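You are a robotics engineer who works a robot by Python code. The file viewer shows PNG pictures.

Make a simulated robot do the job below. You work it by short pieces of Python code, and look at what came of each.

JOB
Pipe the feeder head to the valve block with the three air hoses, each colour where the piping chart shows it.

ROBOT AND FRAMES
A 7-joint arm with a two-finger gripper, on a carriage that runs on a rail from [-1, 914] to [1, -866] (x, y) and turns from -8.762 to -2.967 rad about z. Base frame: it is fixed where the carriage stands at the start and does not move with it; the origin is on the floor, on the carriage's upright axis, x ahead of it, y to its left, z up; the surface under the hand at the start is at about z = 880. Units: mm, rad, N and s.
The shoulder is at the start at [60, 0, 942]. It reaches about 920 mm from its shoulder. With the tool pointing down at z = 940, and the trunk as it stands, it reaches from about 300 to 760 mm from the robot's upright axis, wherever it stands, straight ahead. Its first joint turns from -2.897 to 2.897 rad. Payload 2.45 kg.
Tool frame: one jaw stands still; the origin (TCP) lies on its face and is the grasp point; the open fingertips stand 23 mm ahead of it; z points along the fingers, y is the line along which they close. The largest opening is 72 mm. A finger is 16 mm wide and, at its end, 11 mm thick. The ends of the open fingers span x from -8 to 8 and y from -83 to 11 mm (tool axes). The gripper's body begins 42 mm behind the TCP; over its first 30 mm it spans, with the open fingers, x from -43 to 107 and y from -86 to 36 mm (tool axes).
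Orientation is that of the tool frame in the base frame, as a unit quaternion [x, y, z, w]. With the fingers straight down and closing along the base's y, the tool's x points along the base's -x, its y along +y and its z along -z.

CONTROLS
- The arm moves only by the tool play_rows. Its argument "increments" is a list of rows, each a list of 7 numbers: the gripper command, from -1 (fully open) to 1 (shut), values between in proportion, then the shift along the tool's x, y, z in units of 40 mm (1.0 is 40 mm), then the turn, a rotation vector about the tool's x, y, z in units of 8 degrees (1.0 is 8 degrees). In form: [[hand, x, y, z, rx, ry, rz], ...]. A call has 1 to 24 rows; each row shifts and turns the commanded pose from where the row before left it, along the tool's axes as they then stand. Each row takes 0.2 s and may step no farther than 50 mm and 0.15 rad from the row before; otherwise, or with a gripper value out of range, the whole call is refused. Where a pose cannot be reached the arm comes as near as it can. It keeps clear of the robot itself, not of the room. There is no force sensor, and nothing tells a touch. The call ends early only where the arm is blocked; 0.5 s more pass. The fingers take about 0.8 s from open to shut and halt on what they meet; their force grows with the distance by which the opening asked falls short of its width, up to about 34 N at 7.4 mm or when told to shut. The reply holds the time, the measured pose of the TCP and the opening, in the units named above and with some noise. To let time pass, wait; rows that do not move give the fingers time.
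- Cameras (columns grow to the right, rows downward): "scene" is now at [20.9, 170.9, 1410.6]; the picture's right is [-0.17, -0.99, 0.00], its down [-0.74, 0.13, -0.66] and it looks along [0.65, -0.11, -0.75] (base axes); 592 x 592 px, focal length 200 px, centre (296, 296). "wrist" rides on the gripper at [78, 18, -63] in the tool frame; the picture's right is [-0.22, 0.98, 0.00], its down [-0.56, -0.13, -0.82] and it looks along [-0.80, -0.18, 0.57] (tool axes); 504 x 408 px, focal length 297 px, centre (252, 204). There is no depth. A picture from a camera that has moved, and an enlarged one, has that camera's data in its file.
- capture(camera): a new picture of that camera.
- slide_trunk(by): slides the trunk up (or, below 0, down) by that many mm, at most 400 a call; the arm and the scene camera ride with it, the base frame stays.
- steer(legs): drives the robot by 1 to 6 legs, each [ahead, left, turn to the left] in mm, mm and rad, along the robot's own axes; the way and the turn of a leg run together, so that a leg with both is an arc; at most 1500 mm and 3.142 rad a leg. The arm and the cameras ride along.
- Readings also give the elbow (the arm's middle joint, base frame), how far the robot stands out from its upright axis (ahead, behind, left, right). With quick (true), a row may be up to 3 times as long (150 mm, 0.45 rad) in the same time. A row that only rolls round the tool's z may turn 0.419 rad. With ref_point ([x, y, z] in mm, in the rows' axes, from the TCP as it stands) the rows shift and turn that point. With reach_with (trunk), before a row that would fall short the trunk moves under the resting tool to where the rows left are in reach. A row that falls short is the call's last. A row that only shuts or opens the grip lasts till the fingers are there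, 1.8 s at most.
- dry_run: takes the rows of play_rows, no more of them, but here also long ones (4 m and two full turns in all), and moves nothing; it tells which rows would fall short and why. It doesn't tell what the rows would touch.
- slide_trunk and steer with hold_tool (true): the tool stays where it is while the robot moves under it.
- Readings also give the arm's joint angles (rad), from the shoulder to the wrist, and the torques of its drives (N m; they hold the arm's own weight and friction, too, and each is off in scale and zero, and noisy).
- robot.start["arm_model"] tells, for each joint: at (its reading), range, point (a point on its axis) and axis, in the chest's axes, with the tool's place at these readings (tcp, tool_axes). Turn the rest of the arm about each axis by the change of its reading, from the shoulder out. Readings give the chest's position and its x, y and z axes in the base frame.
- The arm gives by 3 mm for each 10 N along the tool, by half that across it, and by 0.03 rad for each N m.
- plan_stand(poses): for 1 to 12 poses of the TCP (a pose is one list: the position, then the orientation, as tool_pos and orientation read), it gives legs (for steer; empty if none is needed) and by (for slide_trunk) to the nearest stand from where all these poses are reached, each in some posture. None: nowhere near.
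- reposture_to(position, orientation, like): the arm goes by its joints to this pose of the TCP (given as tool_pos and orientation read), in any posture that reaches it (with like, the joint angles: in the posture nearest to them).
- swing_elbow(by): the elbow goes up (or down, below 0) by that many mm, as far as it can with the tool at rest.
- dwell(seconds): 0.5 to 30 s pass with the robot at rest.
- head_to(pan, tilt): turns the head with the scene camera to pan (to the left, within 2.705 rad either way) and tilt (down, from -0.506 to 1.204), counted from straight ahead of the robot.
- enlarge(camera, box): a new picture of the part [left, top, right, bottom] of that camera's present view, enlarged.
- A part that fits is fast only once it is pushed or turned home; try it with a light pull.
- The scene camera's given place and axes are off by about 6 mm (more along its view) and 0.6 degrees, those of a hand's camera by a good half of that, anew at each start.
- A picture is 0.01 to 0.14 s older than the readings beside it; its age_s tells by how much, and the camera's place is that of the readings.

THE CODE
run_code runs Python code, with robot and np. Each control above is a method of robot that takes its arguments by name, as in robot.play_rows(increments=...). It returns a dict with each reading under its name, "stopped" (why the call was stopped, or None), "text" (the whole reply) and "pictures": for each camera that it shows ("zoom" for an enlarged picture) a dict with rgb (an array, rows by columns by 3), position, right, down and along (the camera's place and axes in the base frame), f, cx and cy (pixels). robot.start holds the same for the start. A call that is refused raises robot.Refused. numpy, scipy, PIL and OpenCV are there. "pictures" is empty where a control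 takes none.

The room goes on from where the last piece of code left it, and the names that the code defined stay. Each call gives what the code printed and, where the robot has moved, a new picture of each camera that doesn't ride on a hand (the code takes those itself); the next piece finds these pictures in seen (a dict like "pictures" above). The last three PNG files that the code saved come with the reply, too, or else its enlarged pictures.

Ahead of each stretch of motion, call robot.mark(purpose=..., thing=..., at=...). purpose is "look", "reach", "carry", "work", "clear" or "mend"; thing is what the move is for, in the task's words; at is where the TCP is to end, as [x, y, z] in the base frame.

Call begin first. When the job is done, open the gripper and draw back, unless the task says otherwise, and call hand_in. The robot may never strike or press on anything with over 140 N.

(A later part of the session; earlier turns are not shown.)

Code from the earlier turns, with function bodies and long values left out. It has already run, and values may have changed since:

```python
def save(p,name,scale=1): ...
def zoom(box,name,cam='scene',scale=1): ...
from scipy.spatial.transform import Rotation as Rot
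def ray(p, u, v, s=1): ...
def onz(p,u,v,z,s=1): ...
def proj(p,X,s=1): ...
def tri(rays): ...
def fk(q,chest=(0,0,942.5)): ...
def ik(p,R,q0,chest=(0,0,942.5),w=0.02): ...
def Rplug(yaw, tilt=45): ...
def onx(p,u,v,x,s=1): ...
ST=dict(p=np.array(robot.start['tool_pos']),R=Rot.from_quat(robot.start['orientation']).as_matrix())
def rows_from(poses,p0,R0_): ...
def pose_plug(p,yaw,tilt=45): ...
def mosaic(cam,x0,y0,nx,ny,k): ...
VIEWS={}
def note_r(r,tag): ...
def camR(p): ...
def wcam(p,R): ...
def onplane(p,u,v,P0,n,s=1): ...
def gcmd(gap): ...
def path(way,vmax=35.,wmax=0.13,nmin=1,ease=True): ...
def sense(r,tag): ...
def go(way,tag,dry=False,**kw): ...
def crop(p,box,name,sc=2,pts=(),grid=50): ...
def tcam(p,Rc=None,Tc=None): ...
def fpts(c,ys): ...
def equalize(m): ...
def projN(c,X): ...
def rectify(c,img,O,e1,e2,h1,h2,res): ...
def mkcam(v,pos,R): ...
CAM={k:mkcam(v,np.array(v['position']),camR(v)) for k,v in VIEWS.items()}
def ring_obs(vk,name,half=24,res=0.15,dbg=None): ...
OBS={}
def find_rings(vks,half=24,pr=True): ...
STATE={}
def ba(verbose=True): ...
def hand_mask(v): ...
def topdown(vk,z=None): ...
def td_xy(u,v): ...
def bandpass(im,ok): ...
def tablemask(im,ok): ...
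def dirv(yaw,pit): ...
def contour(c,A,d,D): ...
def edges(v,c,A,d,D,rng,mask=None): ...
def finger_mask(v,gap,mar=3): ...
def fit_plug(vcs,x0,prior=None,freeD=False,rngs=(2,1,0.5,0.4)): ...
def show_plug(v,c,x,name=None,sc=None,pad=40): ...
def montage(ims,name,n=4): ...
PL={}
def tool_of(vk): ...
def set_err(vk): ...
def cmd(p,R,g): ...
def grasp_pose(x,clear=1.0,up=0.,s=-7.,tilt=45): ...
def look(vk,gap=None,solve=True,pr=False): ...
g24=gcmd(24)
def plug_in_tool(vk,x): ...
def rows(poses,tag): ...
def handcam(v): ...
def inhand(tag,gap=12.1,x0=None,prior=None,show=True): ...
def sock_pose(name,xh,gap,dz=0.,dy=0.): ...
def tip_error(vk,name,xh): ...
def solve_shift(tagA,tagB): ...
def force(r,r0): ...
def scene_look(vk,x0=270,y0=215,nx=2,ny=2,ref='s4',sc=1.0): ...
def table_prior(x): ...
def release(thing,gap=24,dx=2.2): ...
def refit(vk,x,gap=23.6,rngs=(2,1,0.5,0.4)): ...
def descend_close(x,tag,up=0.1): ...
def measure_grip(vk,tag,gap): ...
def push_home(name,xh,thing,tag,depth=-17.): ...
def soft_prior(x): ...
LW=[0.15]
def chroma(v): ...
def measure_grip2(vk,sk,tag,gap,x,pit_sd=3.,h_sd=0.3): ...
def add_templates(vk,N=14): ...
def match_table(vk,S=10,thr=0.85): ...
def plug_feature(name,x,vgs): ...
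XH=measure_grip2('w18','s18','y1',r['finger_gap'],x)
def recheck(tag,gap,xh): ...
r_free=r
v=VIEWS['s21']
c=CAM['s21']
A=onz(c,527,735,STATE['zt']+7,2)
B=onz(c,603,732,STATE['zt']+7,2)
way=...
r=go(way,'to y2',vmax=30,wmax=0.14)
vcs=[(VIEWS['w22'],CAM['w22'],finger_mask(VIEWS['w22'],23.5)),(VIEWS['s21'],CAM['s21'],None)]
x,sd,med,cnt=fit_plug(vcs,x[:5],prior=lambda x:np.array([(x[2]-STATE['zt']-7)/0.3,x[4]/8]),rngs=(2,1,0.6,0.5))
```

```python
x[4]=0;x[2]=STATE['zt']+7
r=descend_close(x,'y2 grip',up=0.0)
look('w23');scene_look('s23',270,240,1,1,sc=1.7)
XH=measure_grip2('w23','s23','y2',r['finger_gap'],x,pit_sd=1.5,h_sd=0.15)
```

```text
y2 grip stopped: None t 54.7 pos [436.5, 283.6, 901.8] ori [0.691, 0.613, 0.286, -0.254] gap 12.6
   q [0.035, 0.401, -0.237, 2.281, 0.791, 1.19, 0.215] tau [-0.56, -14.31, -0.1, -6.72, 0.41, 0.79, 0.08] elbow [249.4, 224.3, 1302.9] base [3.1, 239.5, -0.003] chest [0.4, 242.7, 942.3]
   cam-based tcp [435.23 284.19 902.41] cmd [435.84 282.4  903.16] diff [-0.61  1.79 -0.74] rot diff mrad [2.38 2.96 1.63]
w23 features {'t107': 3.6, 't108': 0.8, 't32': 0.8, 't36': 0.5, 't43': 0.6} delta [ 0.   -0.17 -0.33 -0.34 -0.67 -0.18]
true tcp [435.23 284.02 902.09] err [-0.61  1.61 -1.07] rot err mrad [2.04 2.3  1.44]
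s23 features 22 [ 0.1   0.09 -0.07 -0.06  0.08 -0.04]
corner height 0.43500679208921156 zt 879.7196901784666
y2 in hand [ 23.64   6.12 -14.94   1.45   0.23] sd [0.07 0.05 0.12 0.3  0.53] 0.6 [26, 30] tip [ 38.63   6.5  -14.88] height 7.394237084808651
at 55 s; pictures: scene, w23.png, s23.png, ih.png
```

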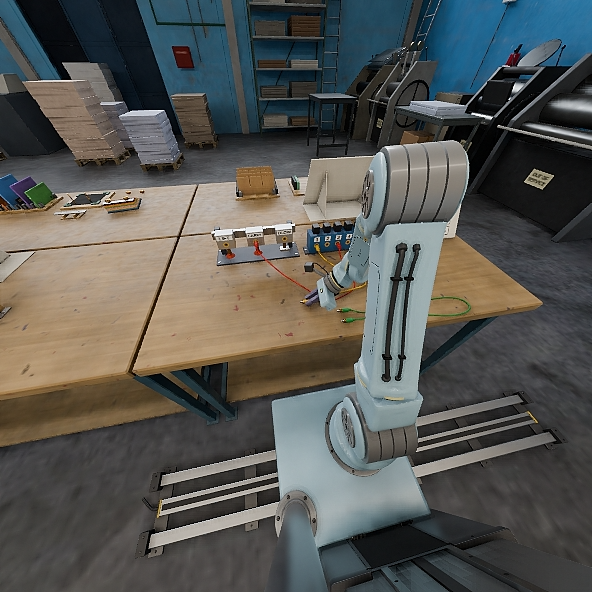

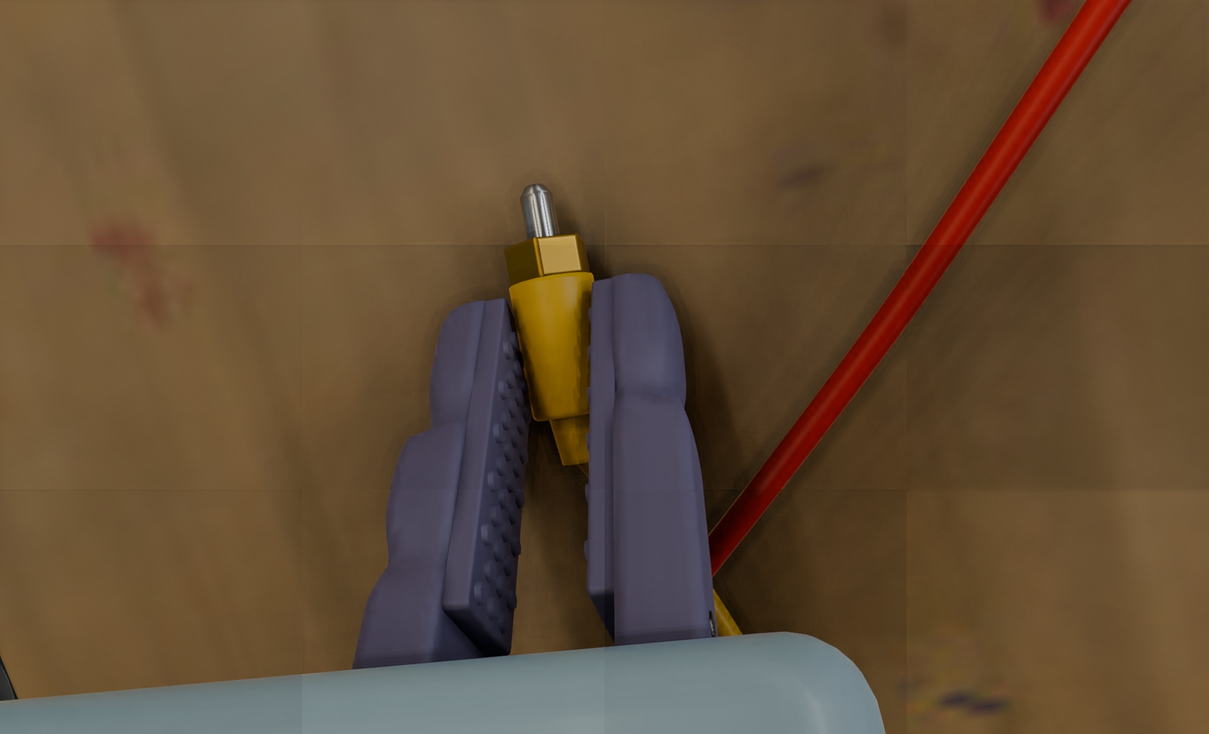

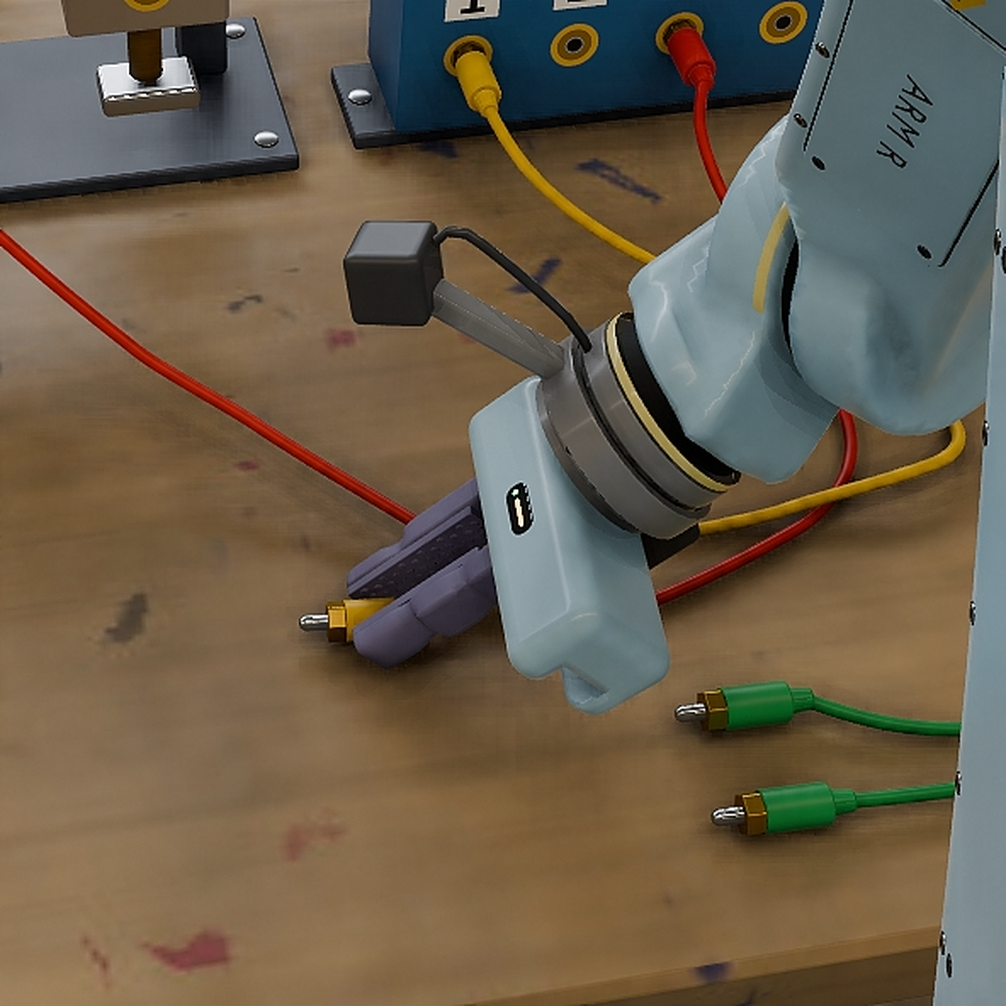

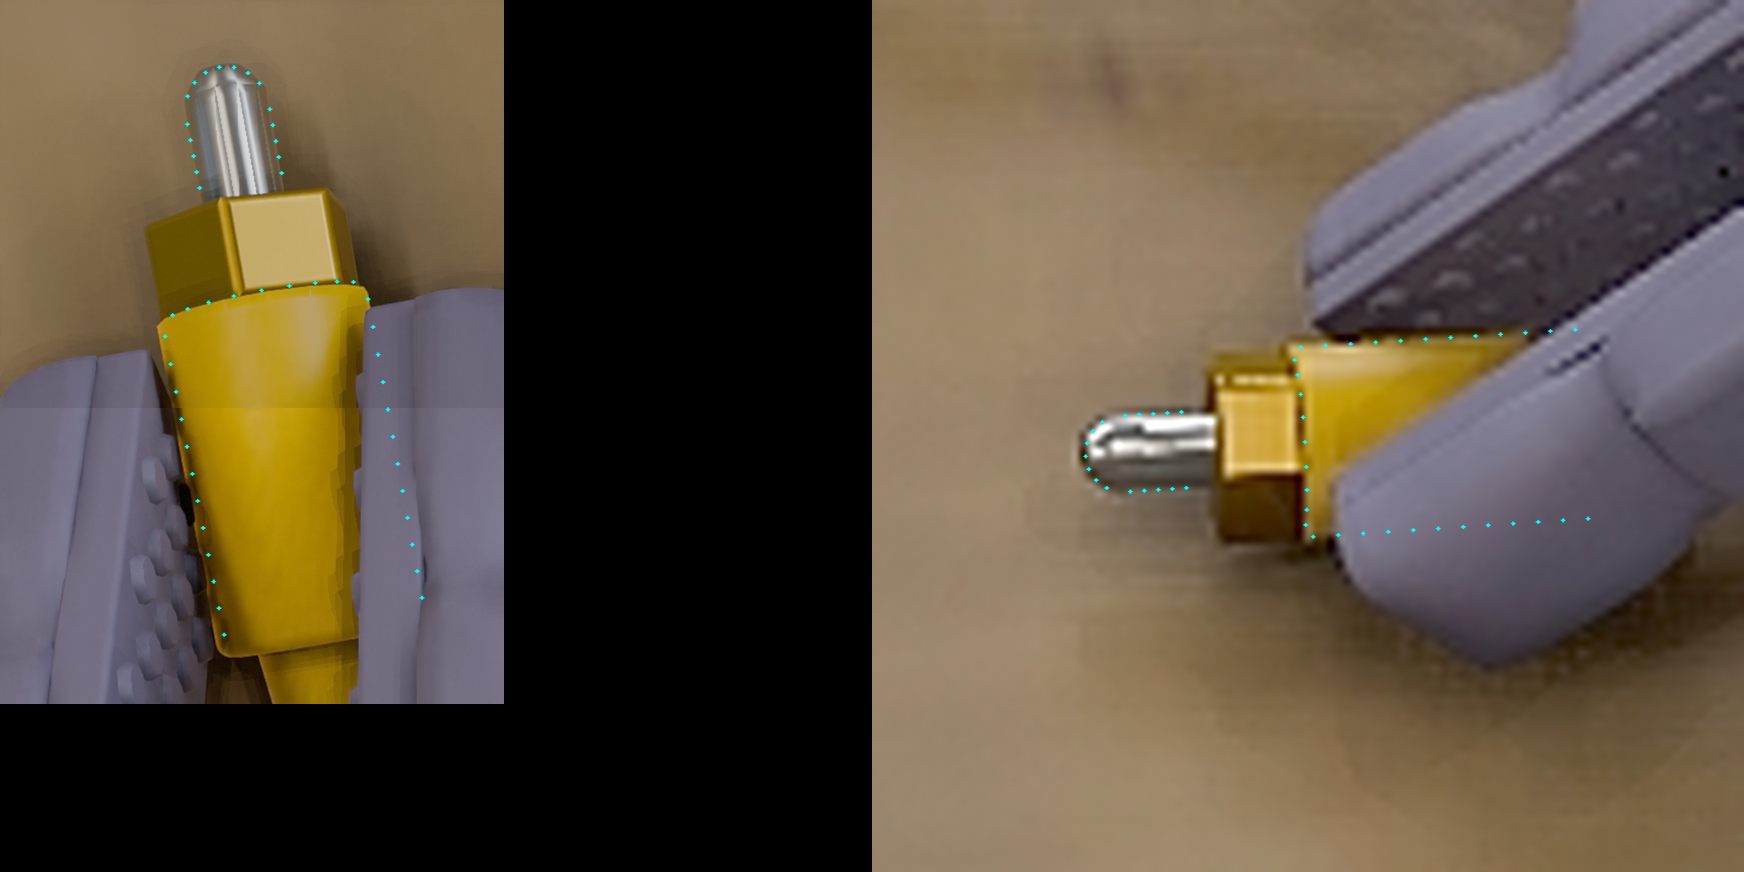

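```python
XH[:5]=[23.5,6.5,-15.25,0,0]
p,R=tool_of('w23');pe,Re=sock_pose('BLOW',XH,6)
ST['ep']=np.array([0.0,1.5,-0.8]);ST['eR']=Rot.from_rotvec([0.001,0.001,0.002]).as_matrix()
way=[cmd(p+[2,6,24],Rplug(82),1),cmd((470,318,965),Rplug(62),1),cmd((560,330,988),Rplug(22),1),cmd(pe+[-22,0,1],Rplug(3),1),cmd(pe+[-8,0,0],Re,1),cmd(pe,Re,1)]
print(go(way,'',dry=True,vmax=25,wmax=0.13))
robot.mark(purpose='carry',thing='yellow air hose, plug to BLOW',at=[float(a) for a in sock_pose('BLOW',XH,-9)[0]])
r=go(way,'y2 to BLOW',vmax=25,wmax=0.13)
look('w24',pr=True);tip_error('w24','BLOW',XH)
recheck('y2',r['finger_gap'],XH)
```

```text
(14, 'every row is in reach')
y2 to BLOW stopped: None t 58.0 pos [643.0, 328.3, 987.2] ori [0.924, 0.001, 0.383, 0.001] gap 12.6
   q [-0.731, 0.494, -0.73, 1.89, 1.14, 0.218, 2.171] tau [-0.32, -16.83, -2.17, -10.75, 0.5, -0.19, 0.03] elbow [240.4, 366.2, 1286.1] base [3.1, 239.5, -0.003] chest [0.3, 242.6, 942.5]
   cam-based tcp [642.33 328.5  986.32] cmd [640.7  326.85 987.79] diff [ 1.63  1.65 -1.47] rot diff mrad [-1.83 -1.56  1.53]
w24 BLOW [885.74 258.48] r 9.93 [ 0.04 -0.02] 0.023 120 [685.05 334.89 971.87]
w24 features {'BLOW': 0.1, 't17': 0.3, 't28': 0.3, 't48': 0.3, 't7': 0.4, 't79': 0.2} delta [-0.66  0.17  0.7  -0.13  0.36  0.05]
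true tcp [641.67 328.67 987.02] err [ 0.97  1.82 -0.77] rot err mrad [-1.97 -1.2   1.59]
tip minus socket [-4.89  0.29 -0.01] yaw -0.02 pitch 0.13
shift px (15/mm) [(1, 1, 0.78), (-15, -15, 0.47)]
at 58 s; pictures: scene, w24.png
```

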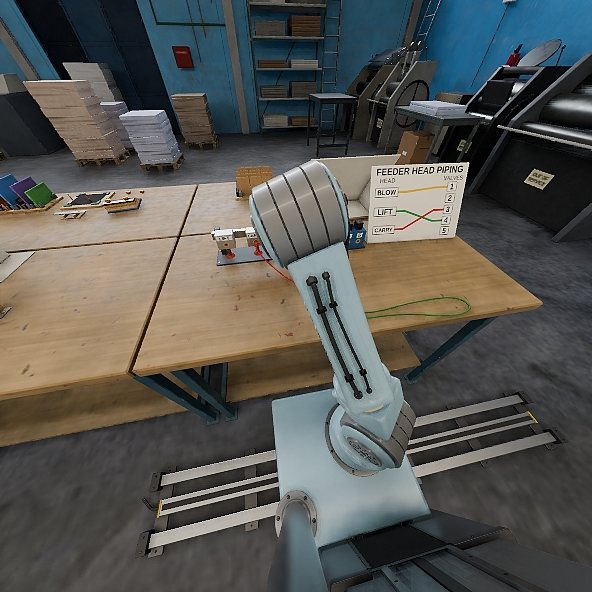

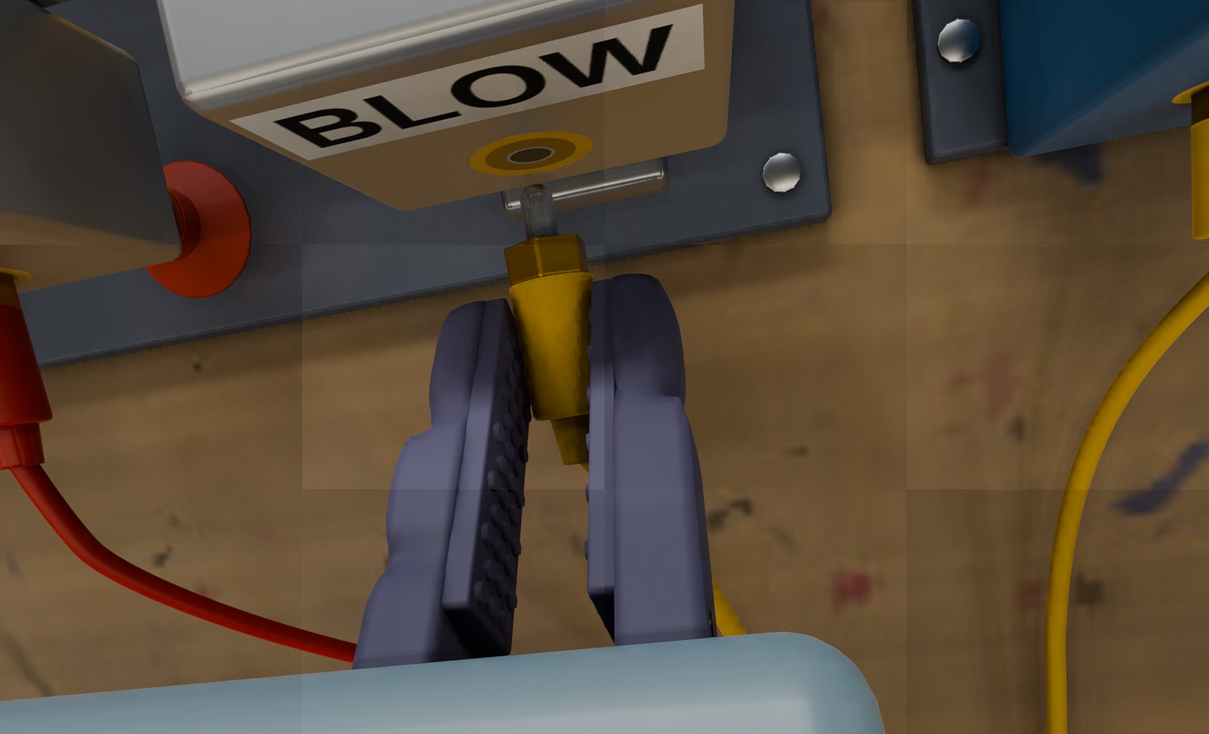

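```python
r_free=r
r=push_home('BLOW',XH,'yellow air hose, push plug home in BLOW','y2 push');force(r,r_free)
look('w25');tip_error('w25','BLOW',XH)
zoom([170,70,275,155],'a.png','wrist',2);
```

```text
y2 push stopped: None t 59.5 pos [656.4, 328.6, 987.7] ori [0.926, 0.0, 0.378, -0.003] gap 12.6
   q [-0.721, 0.538, -0.754, 1.831, 1.098, 0.291, 2.196] tau [1.4, -16.47, -4.11, -20.63, 1.3, -1.66, 0.11] elbow [249.0, 373.2, 1278.2] base [3.1, 239.5, -0.003] chest [-1.4, 241.4, 942.9]
   cam-based tcp [656.71 326.56 986.99] cmd [662.63 326.54 987.87] diff [-5.92  0.02 -0.87] rot diff mrad [3.28 7.6  5.46]
force by the hand about [27.9   1.92  0.99]
w25 features {'t19': 0.3, 't2': 1.8, 't48': 1.1, 't7': 0.2, 't72': 0.8, 't79': 4.8} delta [-0.6   1.89  0.3   0.75  0.11  1.29]
true tcp [656.11 328.45 987.3 ] err [-6.52  1.92 -0.57] rot err mrad [4.02 7.71 6.75]
tip minus socket [ 9.29  0.55 -0.07] yaw 0.30 pitch -0.51
at 60 s; pictures: scene, w25.png, a.png
```

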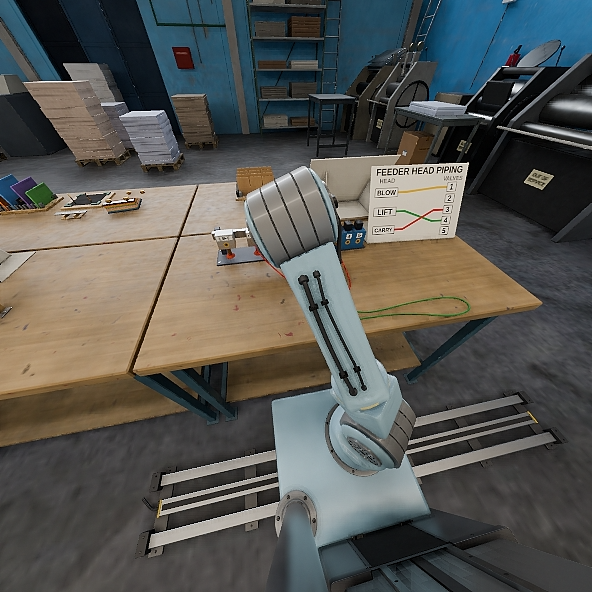

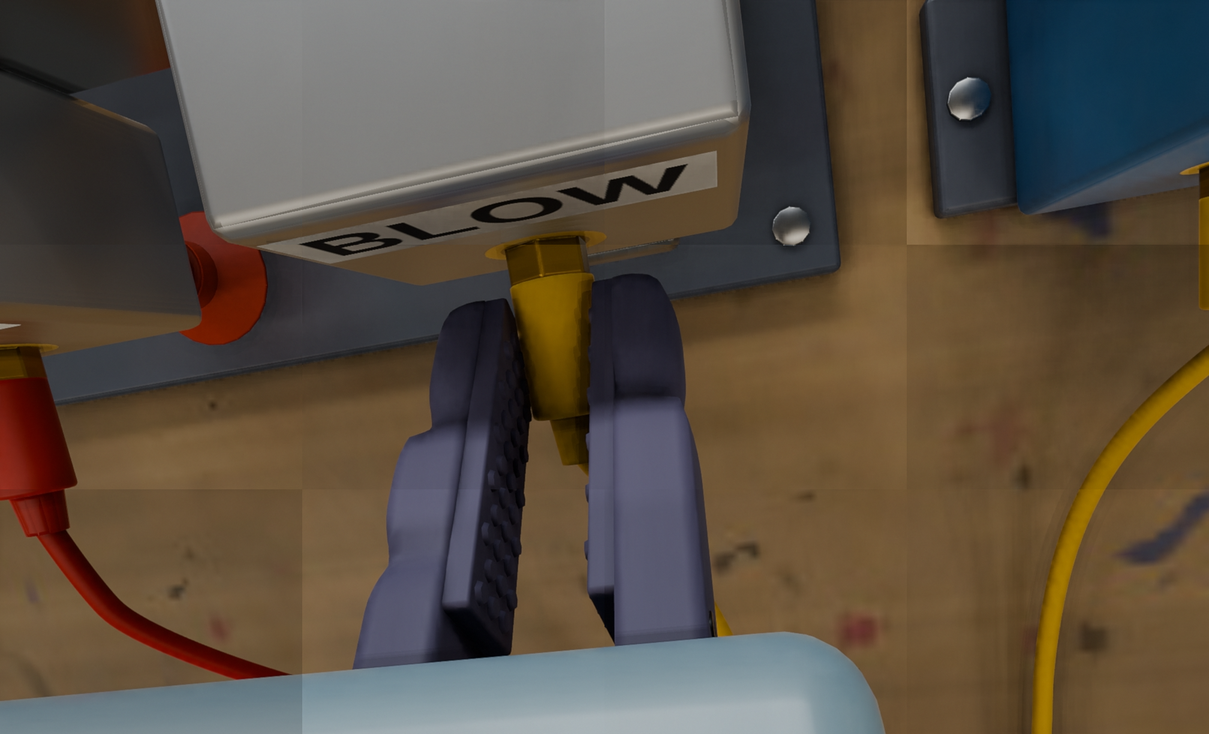

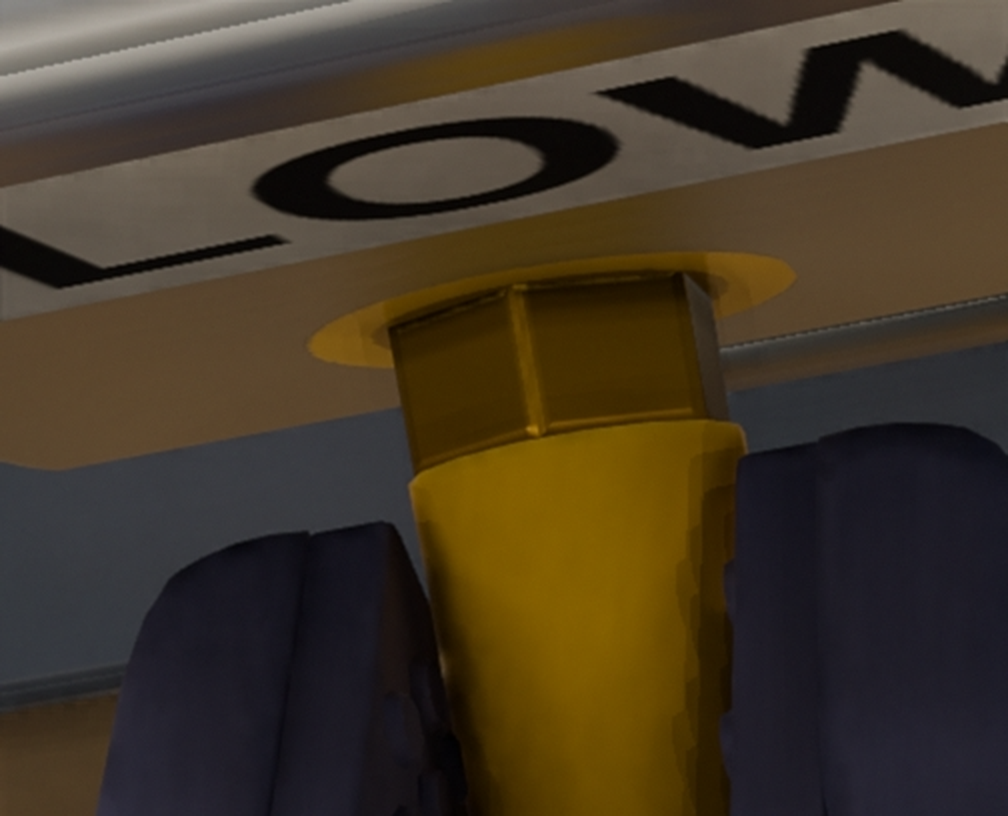

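```python
robot.mark(purpose='work',thing='yellow air hose, light pull on the plug in BLOW',at=[656,328,987])
r=go([(ST['p']+[-9.2,0,0],ST['R'],1)],'y2 pull',vmax=5);force(r,r_free)
look('w26');tip_error('w26','BLOW',XH)
zoom([170,70,275,155],'a.png','wrist',1);
```

```text
y2 pull stopped: None t 60.4 pos [656.1, 328.8, 987.2] ori [0.923, -0.001, 0.385, -0.001] gap 12.6
   q [-0.709, 0.522, -0.726, 1.847, 1.138, 0.248, 2.171] tau [-0.01, -17.27, -2.67, -7.99, 0.22, 0.08, 0.01] elbow [250.0, 366.0, 1281.5] base [3.1, 239.5, -0.003] chest [-0.8, 242.7, 941.2]
   cam-based tcp [656.27 327.8  987.47] cmd [653.43 326.54 987.87] diff [ 2.84  1.26 -0.4 ] rot diff mrad [ 4.24 -5.36  2.04]
force by the hand about [-8.61 -1.91  0.42]
w26 features {'t19': 0.3, 't2': 1.9, 't28': 0.5, 't48': 0.2, 't7': 0.4} delta [-0.43  0.67 -0.55 -0.14  0.04  0.78]
true tcp [655.84 328.47 986.92] err [ 2.41  1.93 -0.94] rot err mrad [ 4.1  -5.32  2.83]
tip minus socket [9.22 0.47 0.05] yaw 0.07 pitch 0.24
at 60 s; pictures: scene, w26.png, a.png
```

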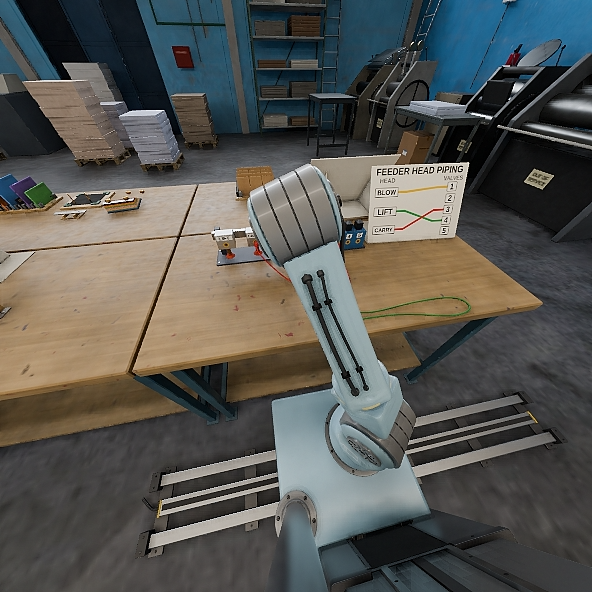

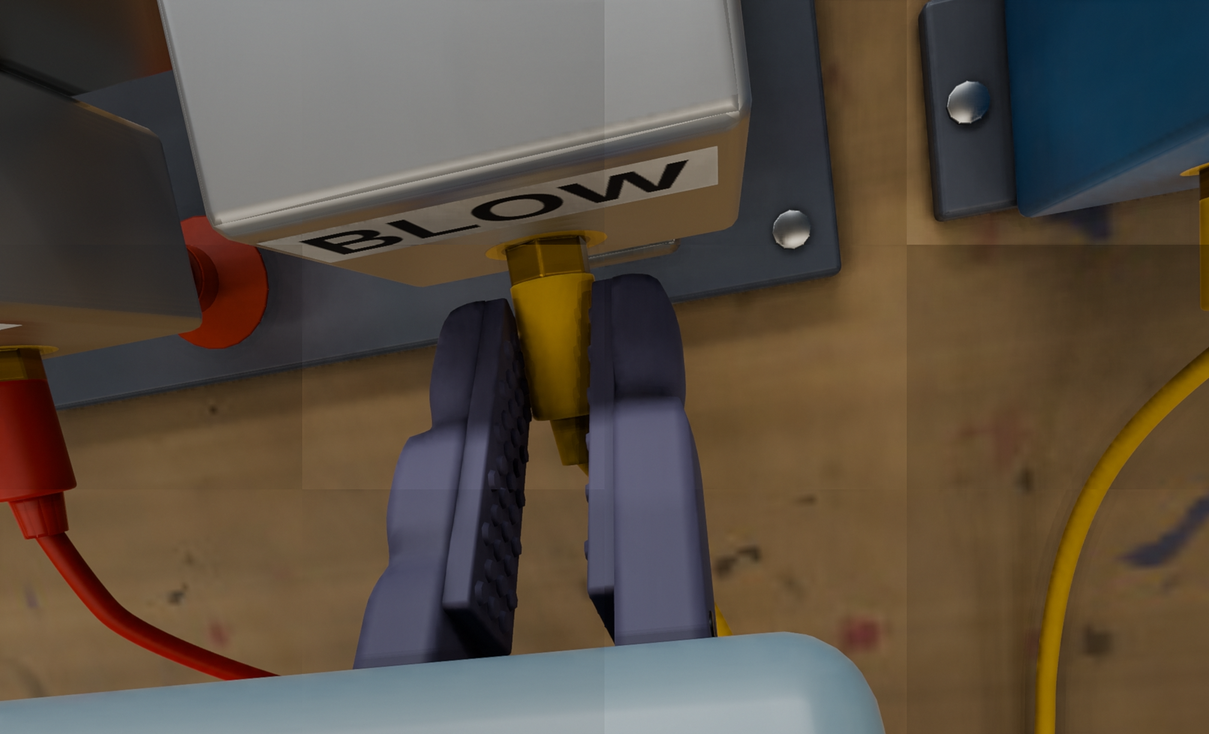

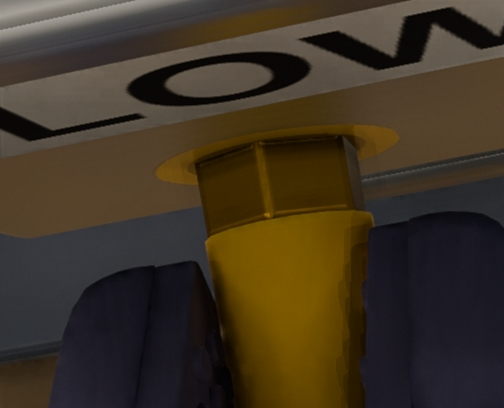

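```python
v=VIEWS['s23'];c=CAM['s23'];LW[0]=0.4
for n in ('g1','g2'):
    x,sd,med,cnt=fit_plug([(v,c,None),(VIEWS['s0'],CAM['s0'],None)],PL[n][:5],prior=lambda x:np.array([(x[2]-STATE['zt']-7)/0.3,x[4]/3]),rngs=(2,1.5,1,1));print(n,x[:5],sd[:5],med,cnt);PL[n]=x
x=PL['g1']
release('yellow air hose, plug in BLOW',dx=2.0)
ST['ep']=np.array([-0.2,1.7,-0.8]);ST['eR']=Rot.from_rotvec([0.003,0.003,0.002]).as_matrix()
way=[(ST['p']+[-14,0,16],ST['R'],g24),cmd((520,255,1000),Rplug(42),g24),cmd(*grasp_pose(x,12,58),g24),cmd(*grasp_pose(x,3.5,18),g24)]
print(go(way,'',dry=True,vmax=33,wmax=0.14))
robot.mark(purpose='reach',thing='green air hose, first plug',at=[float(a) for a in grasp_pose(x)[0]])
r=go(way,'to g1',vmax=33,wmax=0.14)
look('w27');add_templates('w27');scene_look('s27',270,240,1,1,sc=1.7);print(match_table('s23'),match_table('s1'),match_table('s0'))
plug_feature('g1A',x,[('w27',23.5),('s23',0),('s0',0)]);plug_feature('g2A',PL['g2'],[('w27',23.5),('s23',0),('s0',0)]);ba(False);set_err('w27')
vcs=[(VIEWS['w27'],CAM['w27'],finger_mask(VIEWS['w27'],23.5)),(VIEWS['s23'],CAM['s23'],None)]
x,sd,med,cnt=fit_plug(vcs,x[:5],prior=lambda x:np.array([(x[2]-STATE['zt']-7)/0.3,x[4]/8]),rngs=(2,1,0.6,0.5));print(x[:5],x[2]-STATE['zt'],sd[:5],med,cnt)
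montage([show_plug(v,c,x,pad=20) for v,c,m in vcs],'a.png',2)
```

```text
g1 [374.71 196.05 886.54  88.7    0.13] [0.16 0.15 0.22 0.92 1.3 ] 0.3371357675587479 [50, 50]
g2 [334.43 197.26 886.56  88.62   0.1 ] [0.14 0.14 0.22 0.81 1.27] 0.39543903650575213 [49, 49]
release None 23.6 [651.3, 323.5, 997.3]
(14, 'every row is in reach')
to g1 stopped: None t 65.0 pos [384.6, 172.6, 921.3] ori [0.662, 0.643, 0.277, -0.267] gap 23.6
   q [0.255, 0.377, -0.36, 2.246, 0.405, 1.449, -0.007] tau [-1.36, -13.98, -0.22, -6.26, 0.52, 0.69, 0.09] elbow [233.1, 182.7, 1305.6] base [3.1, 239.5, -0.003] chest [0.0, 241.0, 941.3]
   cam-based tcp [384.94 173.17 921.75] cmd [384.88 171.21 921.49] diff [0.05 1.96 0.26] rot diff mrad [ 5.33  1.53 -5.24]
w27 features {'t46': 0.3} delta [-0.32 -0.96 -0.16 -0.11  0.    0.2 ]
true tcp [384.62 172.21 921.59] err [-0.27  1.    0.1 ] rot err mrad [ 5.22  1.53 -5.04]
s27 features 29 [ 0.32 -0.12 -0.14  0.22 -0.04  0.04]
20 7 70
w27 [374.43 196.22 886.59  88.24   0.36] 0.51
s23 [374.84 196.12 886.48  88.46   0.16] 0.41
s0 [374.74 196.15 886.55  88.88   0.12] 0.32
w27 [334.19 197.44 887.1   87.95   0.23] 0.35
s23 [334.53 197.41 886.52  88.53   0.12] 0.29
s0 [334.47 197.35 886.61  88.69   0.1 ] 0.32
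true tcp [384.61 172.16 921.71] err [-0.28  0.95  0.22] rot err mrad [ 5.28  1.34 -4.95]
[374.53 196.21 886.94  88.17   0.32] 7.11733290833979 [0.03 0.03 0.08 0.15 0.36] 0.5219478077416223 [34, 48]
at 65 s; pictures: scene, w27.png, s27.png, a.png
```

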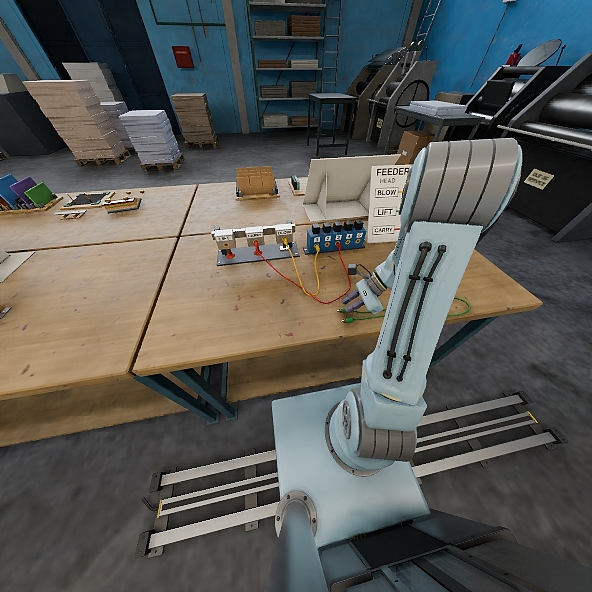

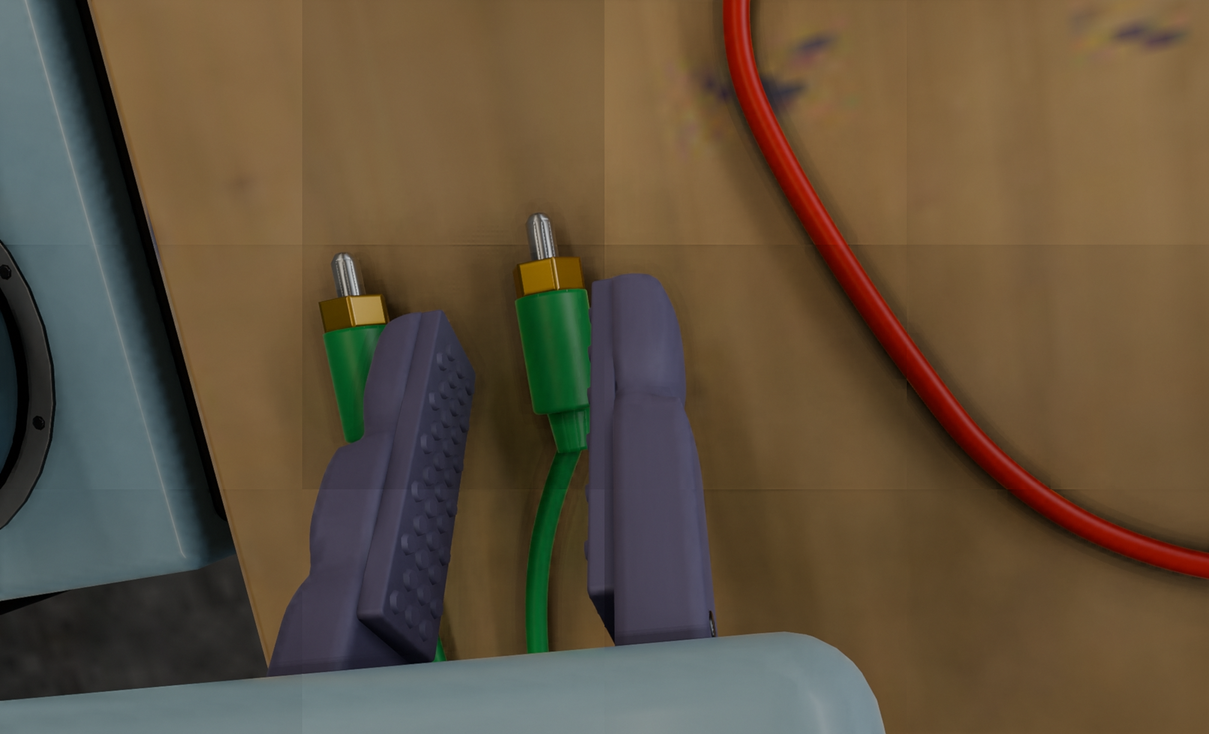

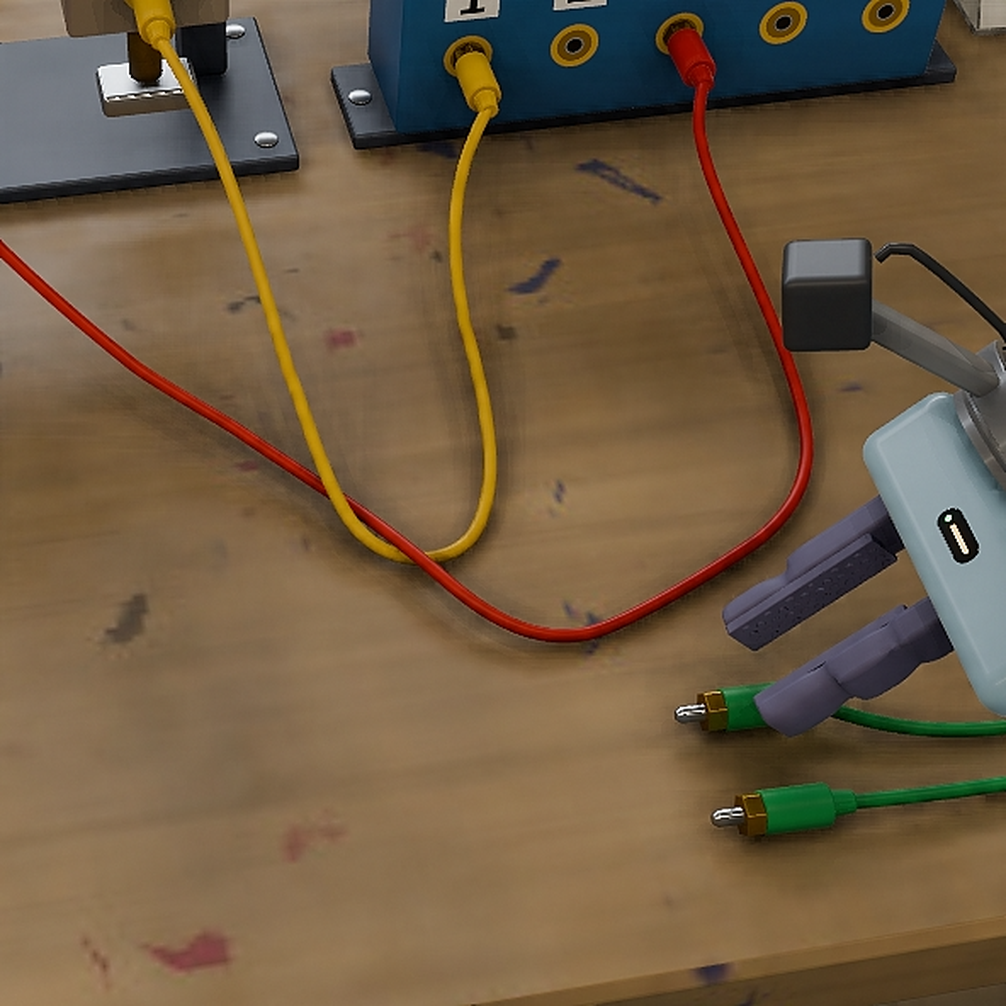

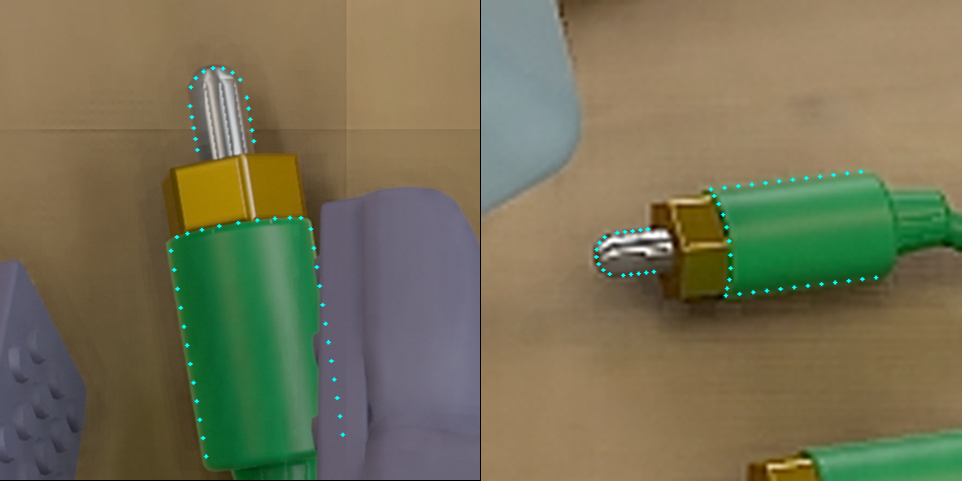

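```python
x[4]=0;x[2]=STATE['zt']+7
r=descend_close(x,'g1 grip',up=0.2)
look('w28');scene_look('s28',290,250,1,1,sc=1.7)
plug_feature('g2A',PL['g2'],[('w28',12.3),('s28',0)]);ba(False);set_err('w28')
XH=measure_grip2('w28','s28','g1',r['finger_gap'],x,pit_sd=1.0,h_sd=0.15)
```

```text
g1 grip stopped: None t 66.8 pos [384.1, 173.4, 902.8] ori [0.665, 0.644, 0.272, -0.262] gap 12.4
   q [0.253, 0.414, -0.358, 2.271, 0.45, 1.395, -0.033] tau [-0.81, -14.31, -0.29, -6.32, 0.34, 0.66, 0.02] elbow [245.4, 181.9, 1297.3] base [3.1, 239.5, -0.003] chest [0.2, 241.0, 941.3]
   cam-based tcp [382.77 173.61 903.71] cmd [381.87 172.12 902.71] diff [0.9  1.5  0.99] rot diff mrad [-2.81  2.61 -1.98]
w28 features {'t114': 1.3, 't116': 11.9, 't118': 1.6, 't120': 1.5, 't121': 1.5, 't46': 0.6} delta [ 0.12  0.74 -0.58 -0.06 -0.45  0.7 ]
true tcp [382.89 174.35 903.13] err [1.02 2.24 0.42] rot err mrad [-2.87  2.16 -1.28]
s28 features 21 [-0.18 -0.03  0.14  0.15 -0.01  0.22]
w28 [335.92 197.03 889.8   88.45  -0.01] 0.26
s28 [334.43 197.35 886.52  88.43   0.11] 0.45
true tcp [382.85 174.34 903.18] err [0.98 2.23 0.47] rot err mrad [-3.    2.05 -1.33]
corner height 1.33201602235863 zt 879.8410980960069
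g1 in hand [ 21.71   5.95 -16.23  -0.57  -0.03] sd [0.05 0.04 0.09 0.18 0.43] 0.51 [19, 31] tip [ 36.71   5.8  -16.24] height 6.934743272705873
at 67 s; pictures: scene, w28.png, s28.png, ih.png
```

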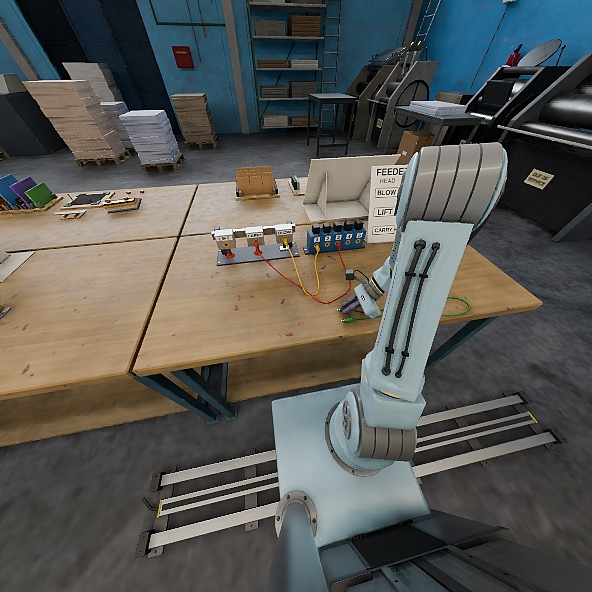

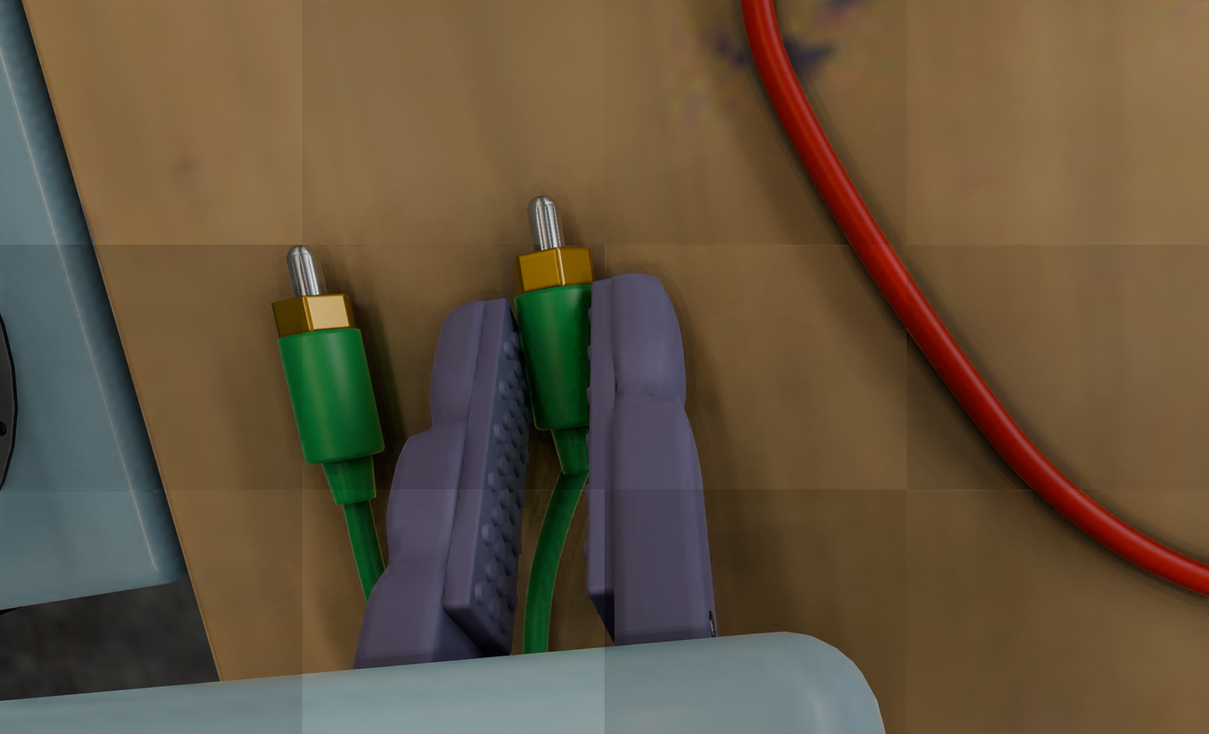

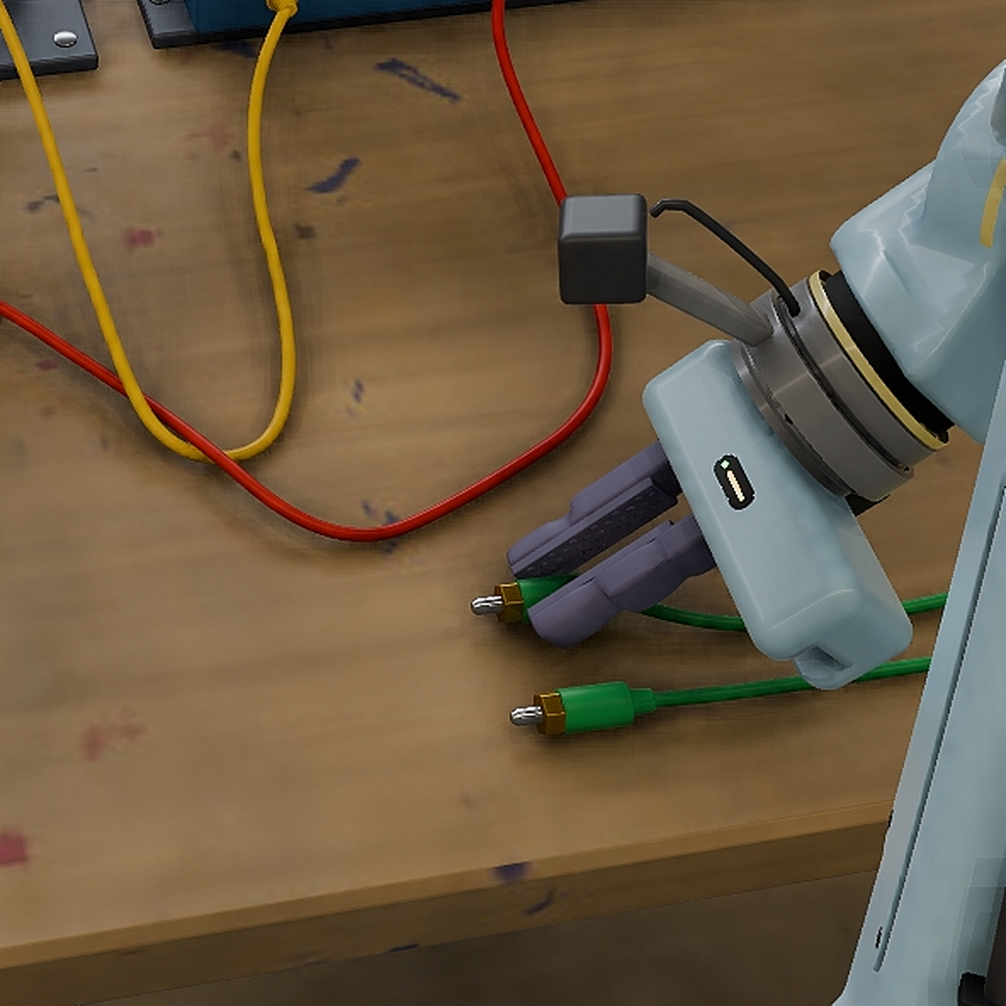

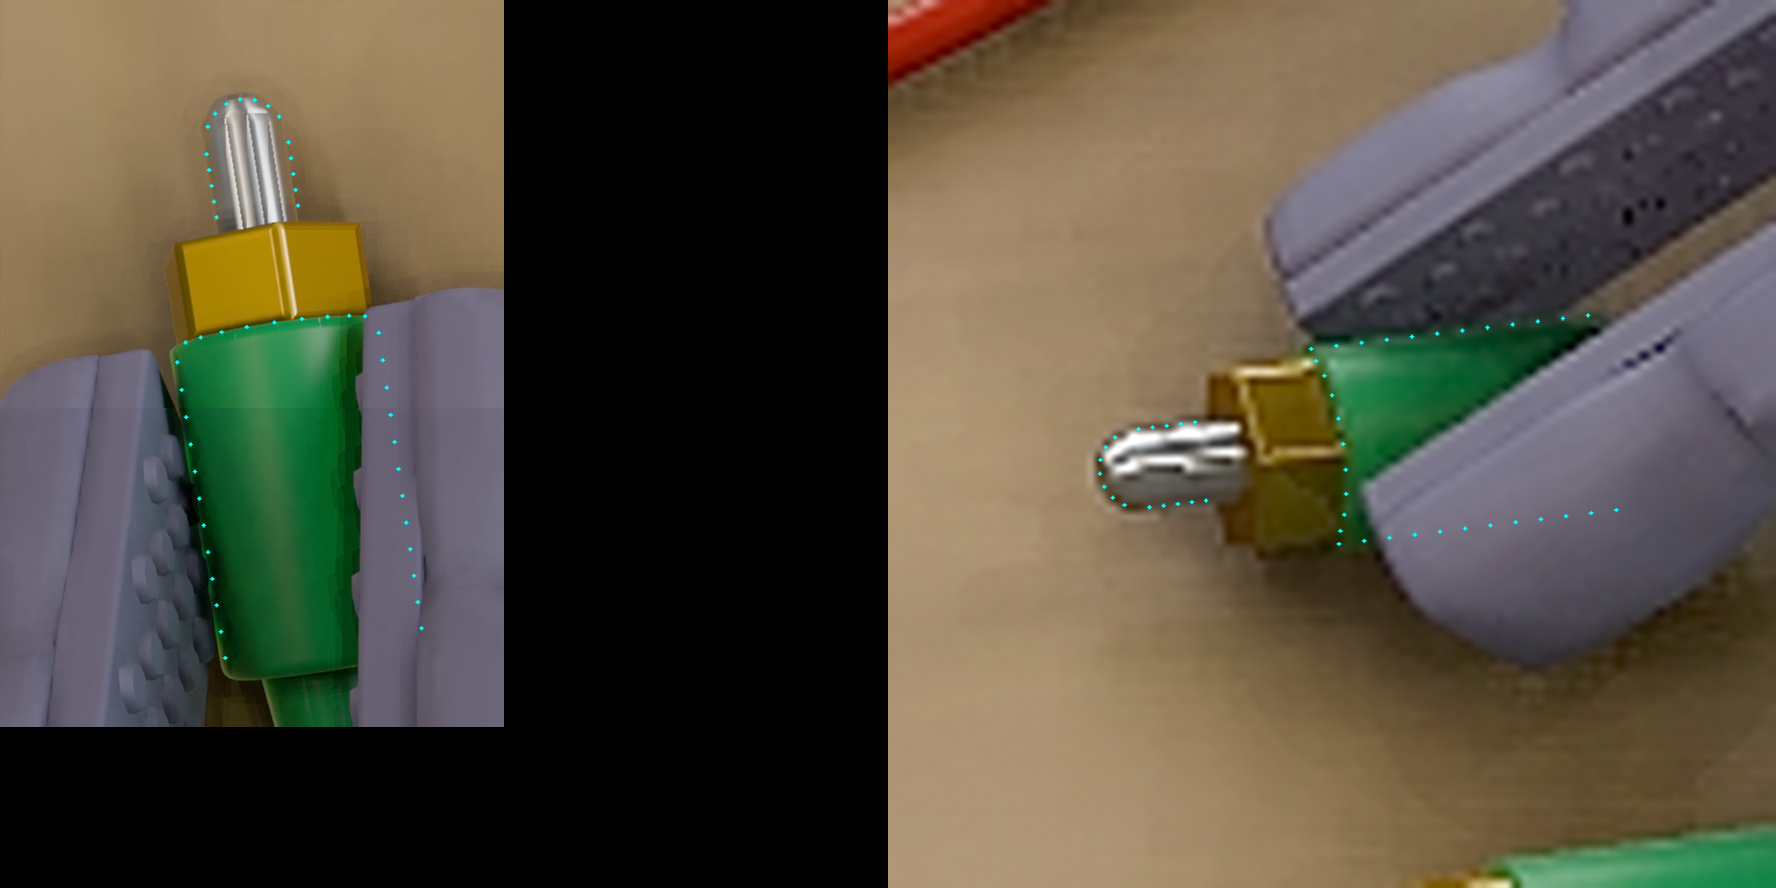

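```python
XH[:5]=[21.7,5.87,-16.25,0,0]
OBS.pop(('w28','t116'),None)
p,R=tool_of('w28');pe,Re=sock_pose('v4',XH,6)
ST['ep']=np.array([0.3,1.8,-1.0]);ST['eR']=Rot.from_rotvec([0.002,0.001,0.002]).as_matrix()
way=[cmd(p+[3,3,24],Rplug(87),1),cmd((455,172,952),Rplug(68),1),cmd((545,132,962),Rplug(42),1),cmd((598,78,952),Rplug(14),1),cmd(pe+[-18,1,2],Rplug(2),1),cmd(pe+[-7,0,0],Re,1),cmd(pe,Re,1)]
print(go(way,'',dry=True,vmax=26,wmax=0.13))
robot.mark(purpose='carry',thing='green air hose, plug to valve 4',at=[float(a) for a in sock_pose('v4',XH,-9)[0]])
r=go(way,'g1 to v4',vmax=26,wmax=0.13)
look('w29',pr=True);tip_error('w29','v4',XH)
recheck('g1',r['finger_gap'],XH)
```

```text
(15, 'every row is in reach')
g1 to v4 stopped: None t 70.2 pos [642.7, 61.5, 940.5] ori [0.925, -0.003, 0.38, 0.002] gap 12.4
   q [-0.131, 0.623, -0.714, 1.848, 1.492, 0.703, 1.227] tau [-0.84, -19.03, -2.55, -9.62, 0.84, 0.38, 0.06] elbow [322.9, 251.7, 1250.7] base [3.1, 239.5, -0.003] chest [0.3, 241.0, 940.9]
   cam-based tcp [642.68  63.96 940.34] cmd [642.52  61.88 942.04] diff [ 0.16  2.07 -1.69] rot diff mrad [ 2.17  4.82 -3.42]
w29 v2 [ 98.49 440.61] r 10.08 [0.03 0.01] 0.023 92 [685.37 159.77 924.85]
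w29 v4 [879.85 263.87] r 10.04 [ 0.02 -0.03] 0.018 120 [685.52  69.68 924.8 ]
w29 v5 [1357.95  155.67] r 10.05 [ 0.01 -0.03] 0.019 120 [685.6   24.62 924.79]
w29 features {'t7': 0.3, 'v2': 0.3, 'v4': 0.1, 'v5': 0.2} delta [-0.34 -1.17  0.73  0.19  0.13 -0.34]
true tcp [642.34  62.79 941.07] err [-0.18  0.91 -0.97] rot err mrad [ 2.36  4.95 -3.77]
tip minus socket [-6.52 -1.17 -0.13] yaw -0.33 pitch -0.23
shift px (15/mm) [(-1, 2, 0.95), (-2, -6, 0.8)]
at 70 s; pictures: scene, w29.png
```

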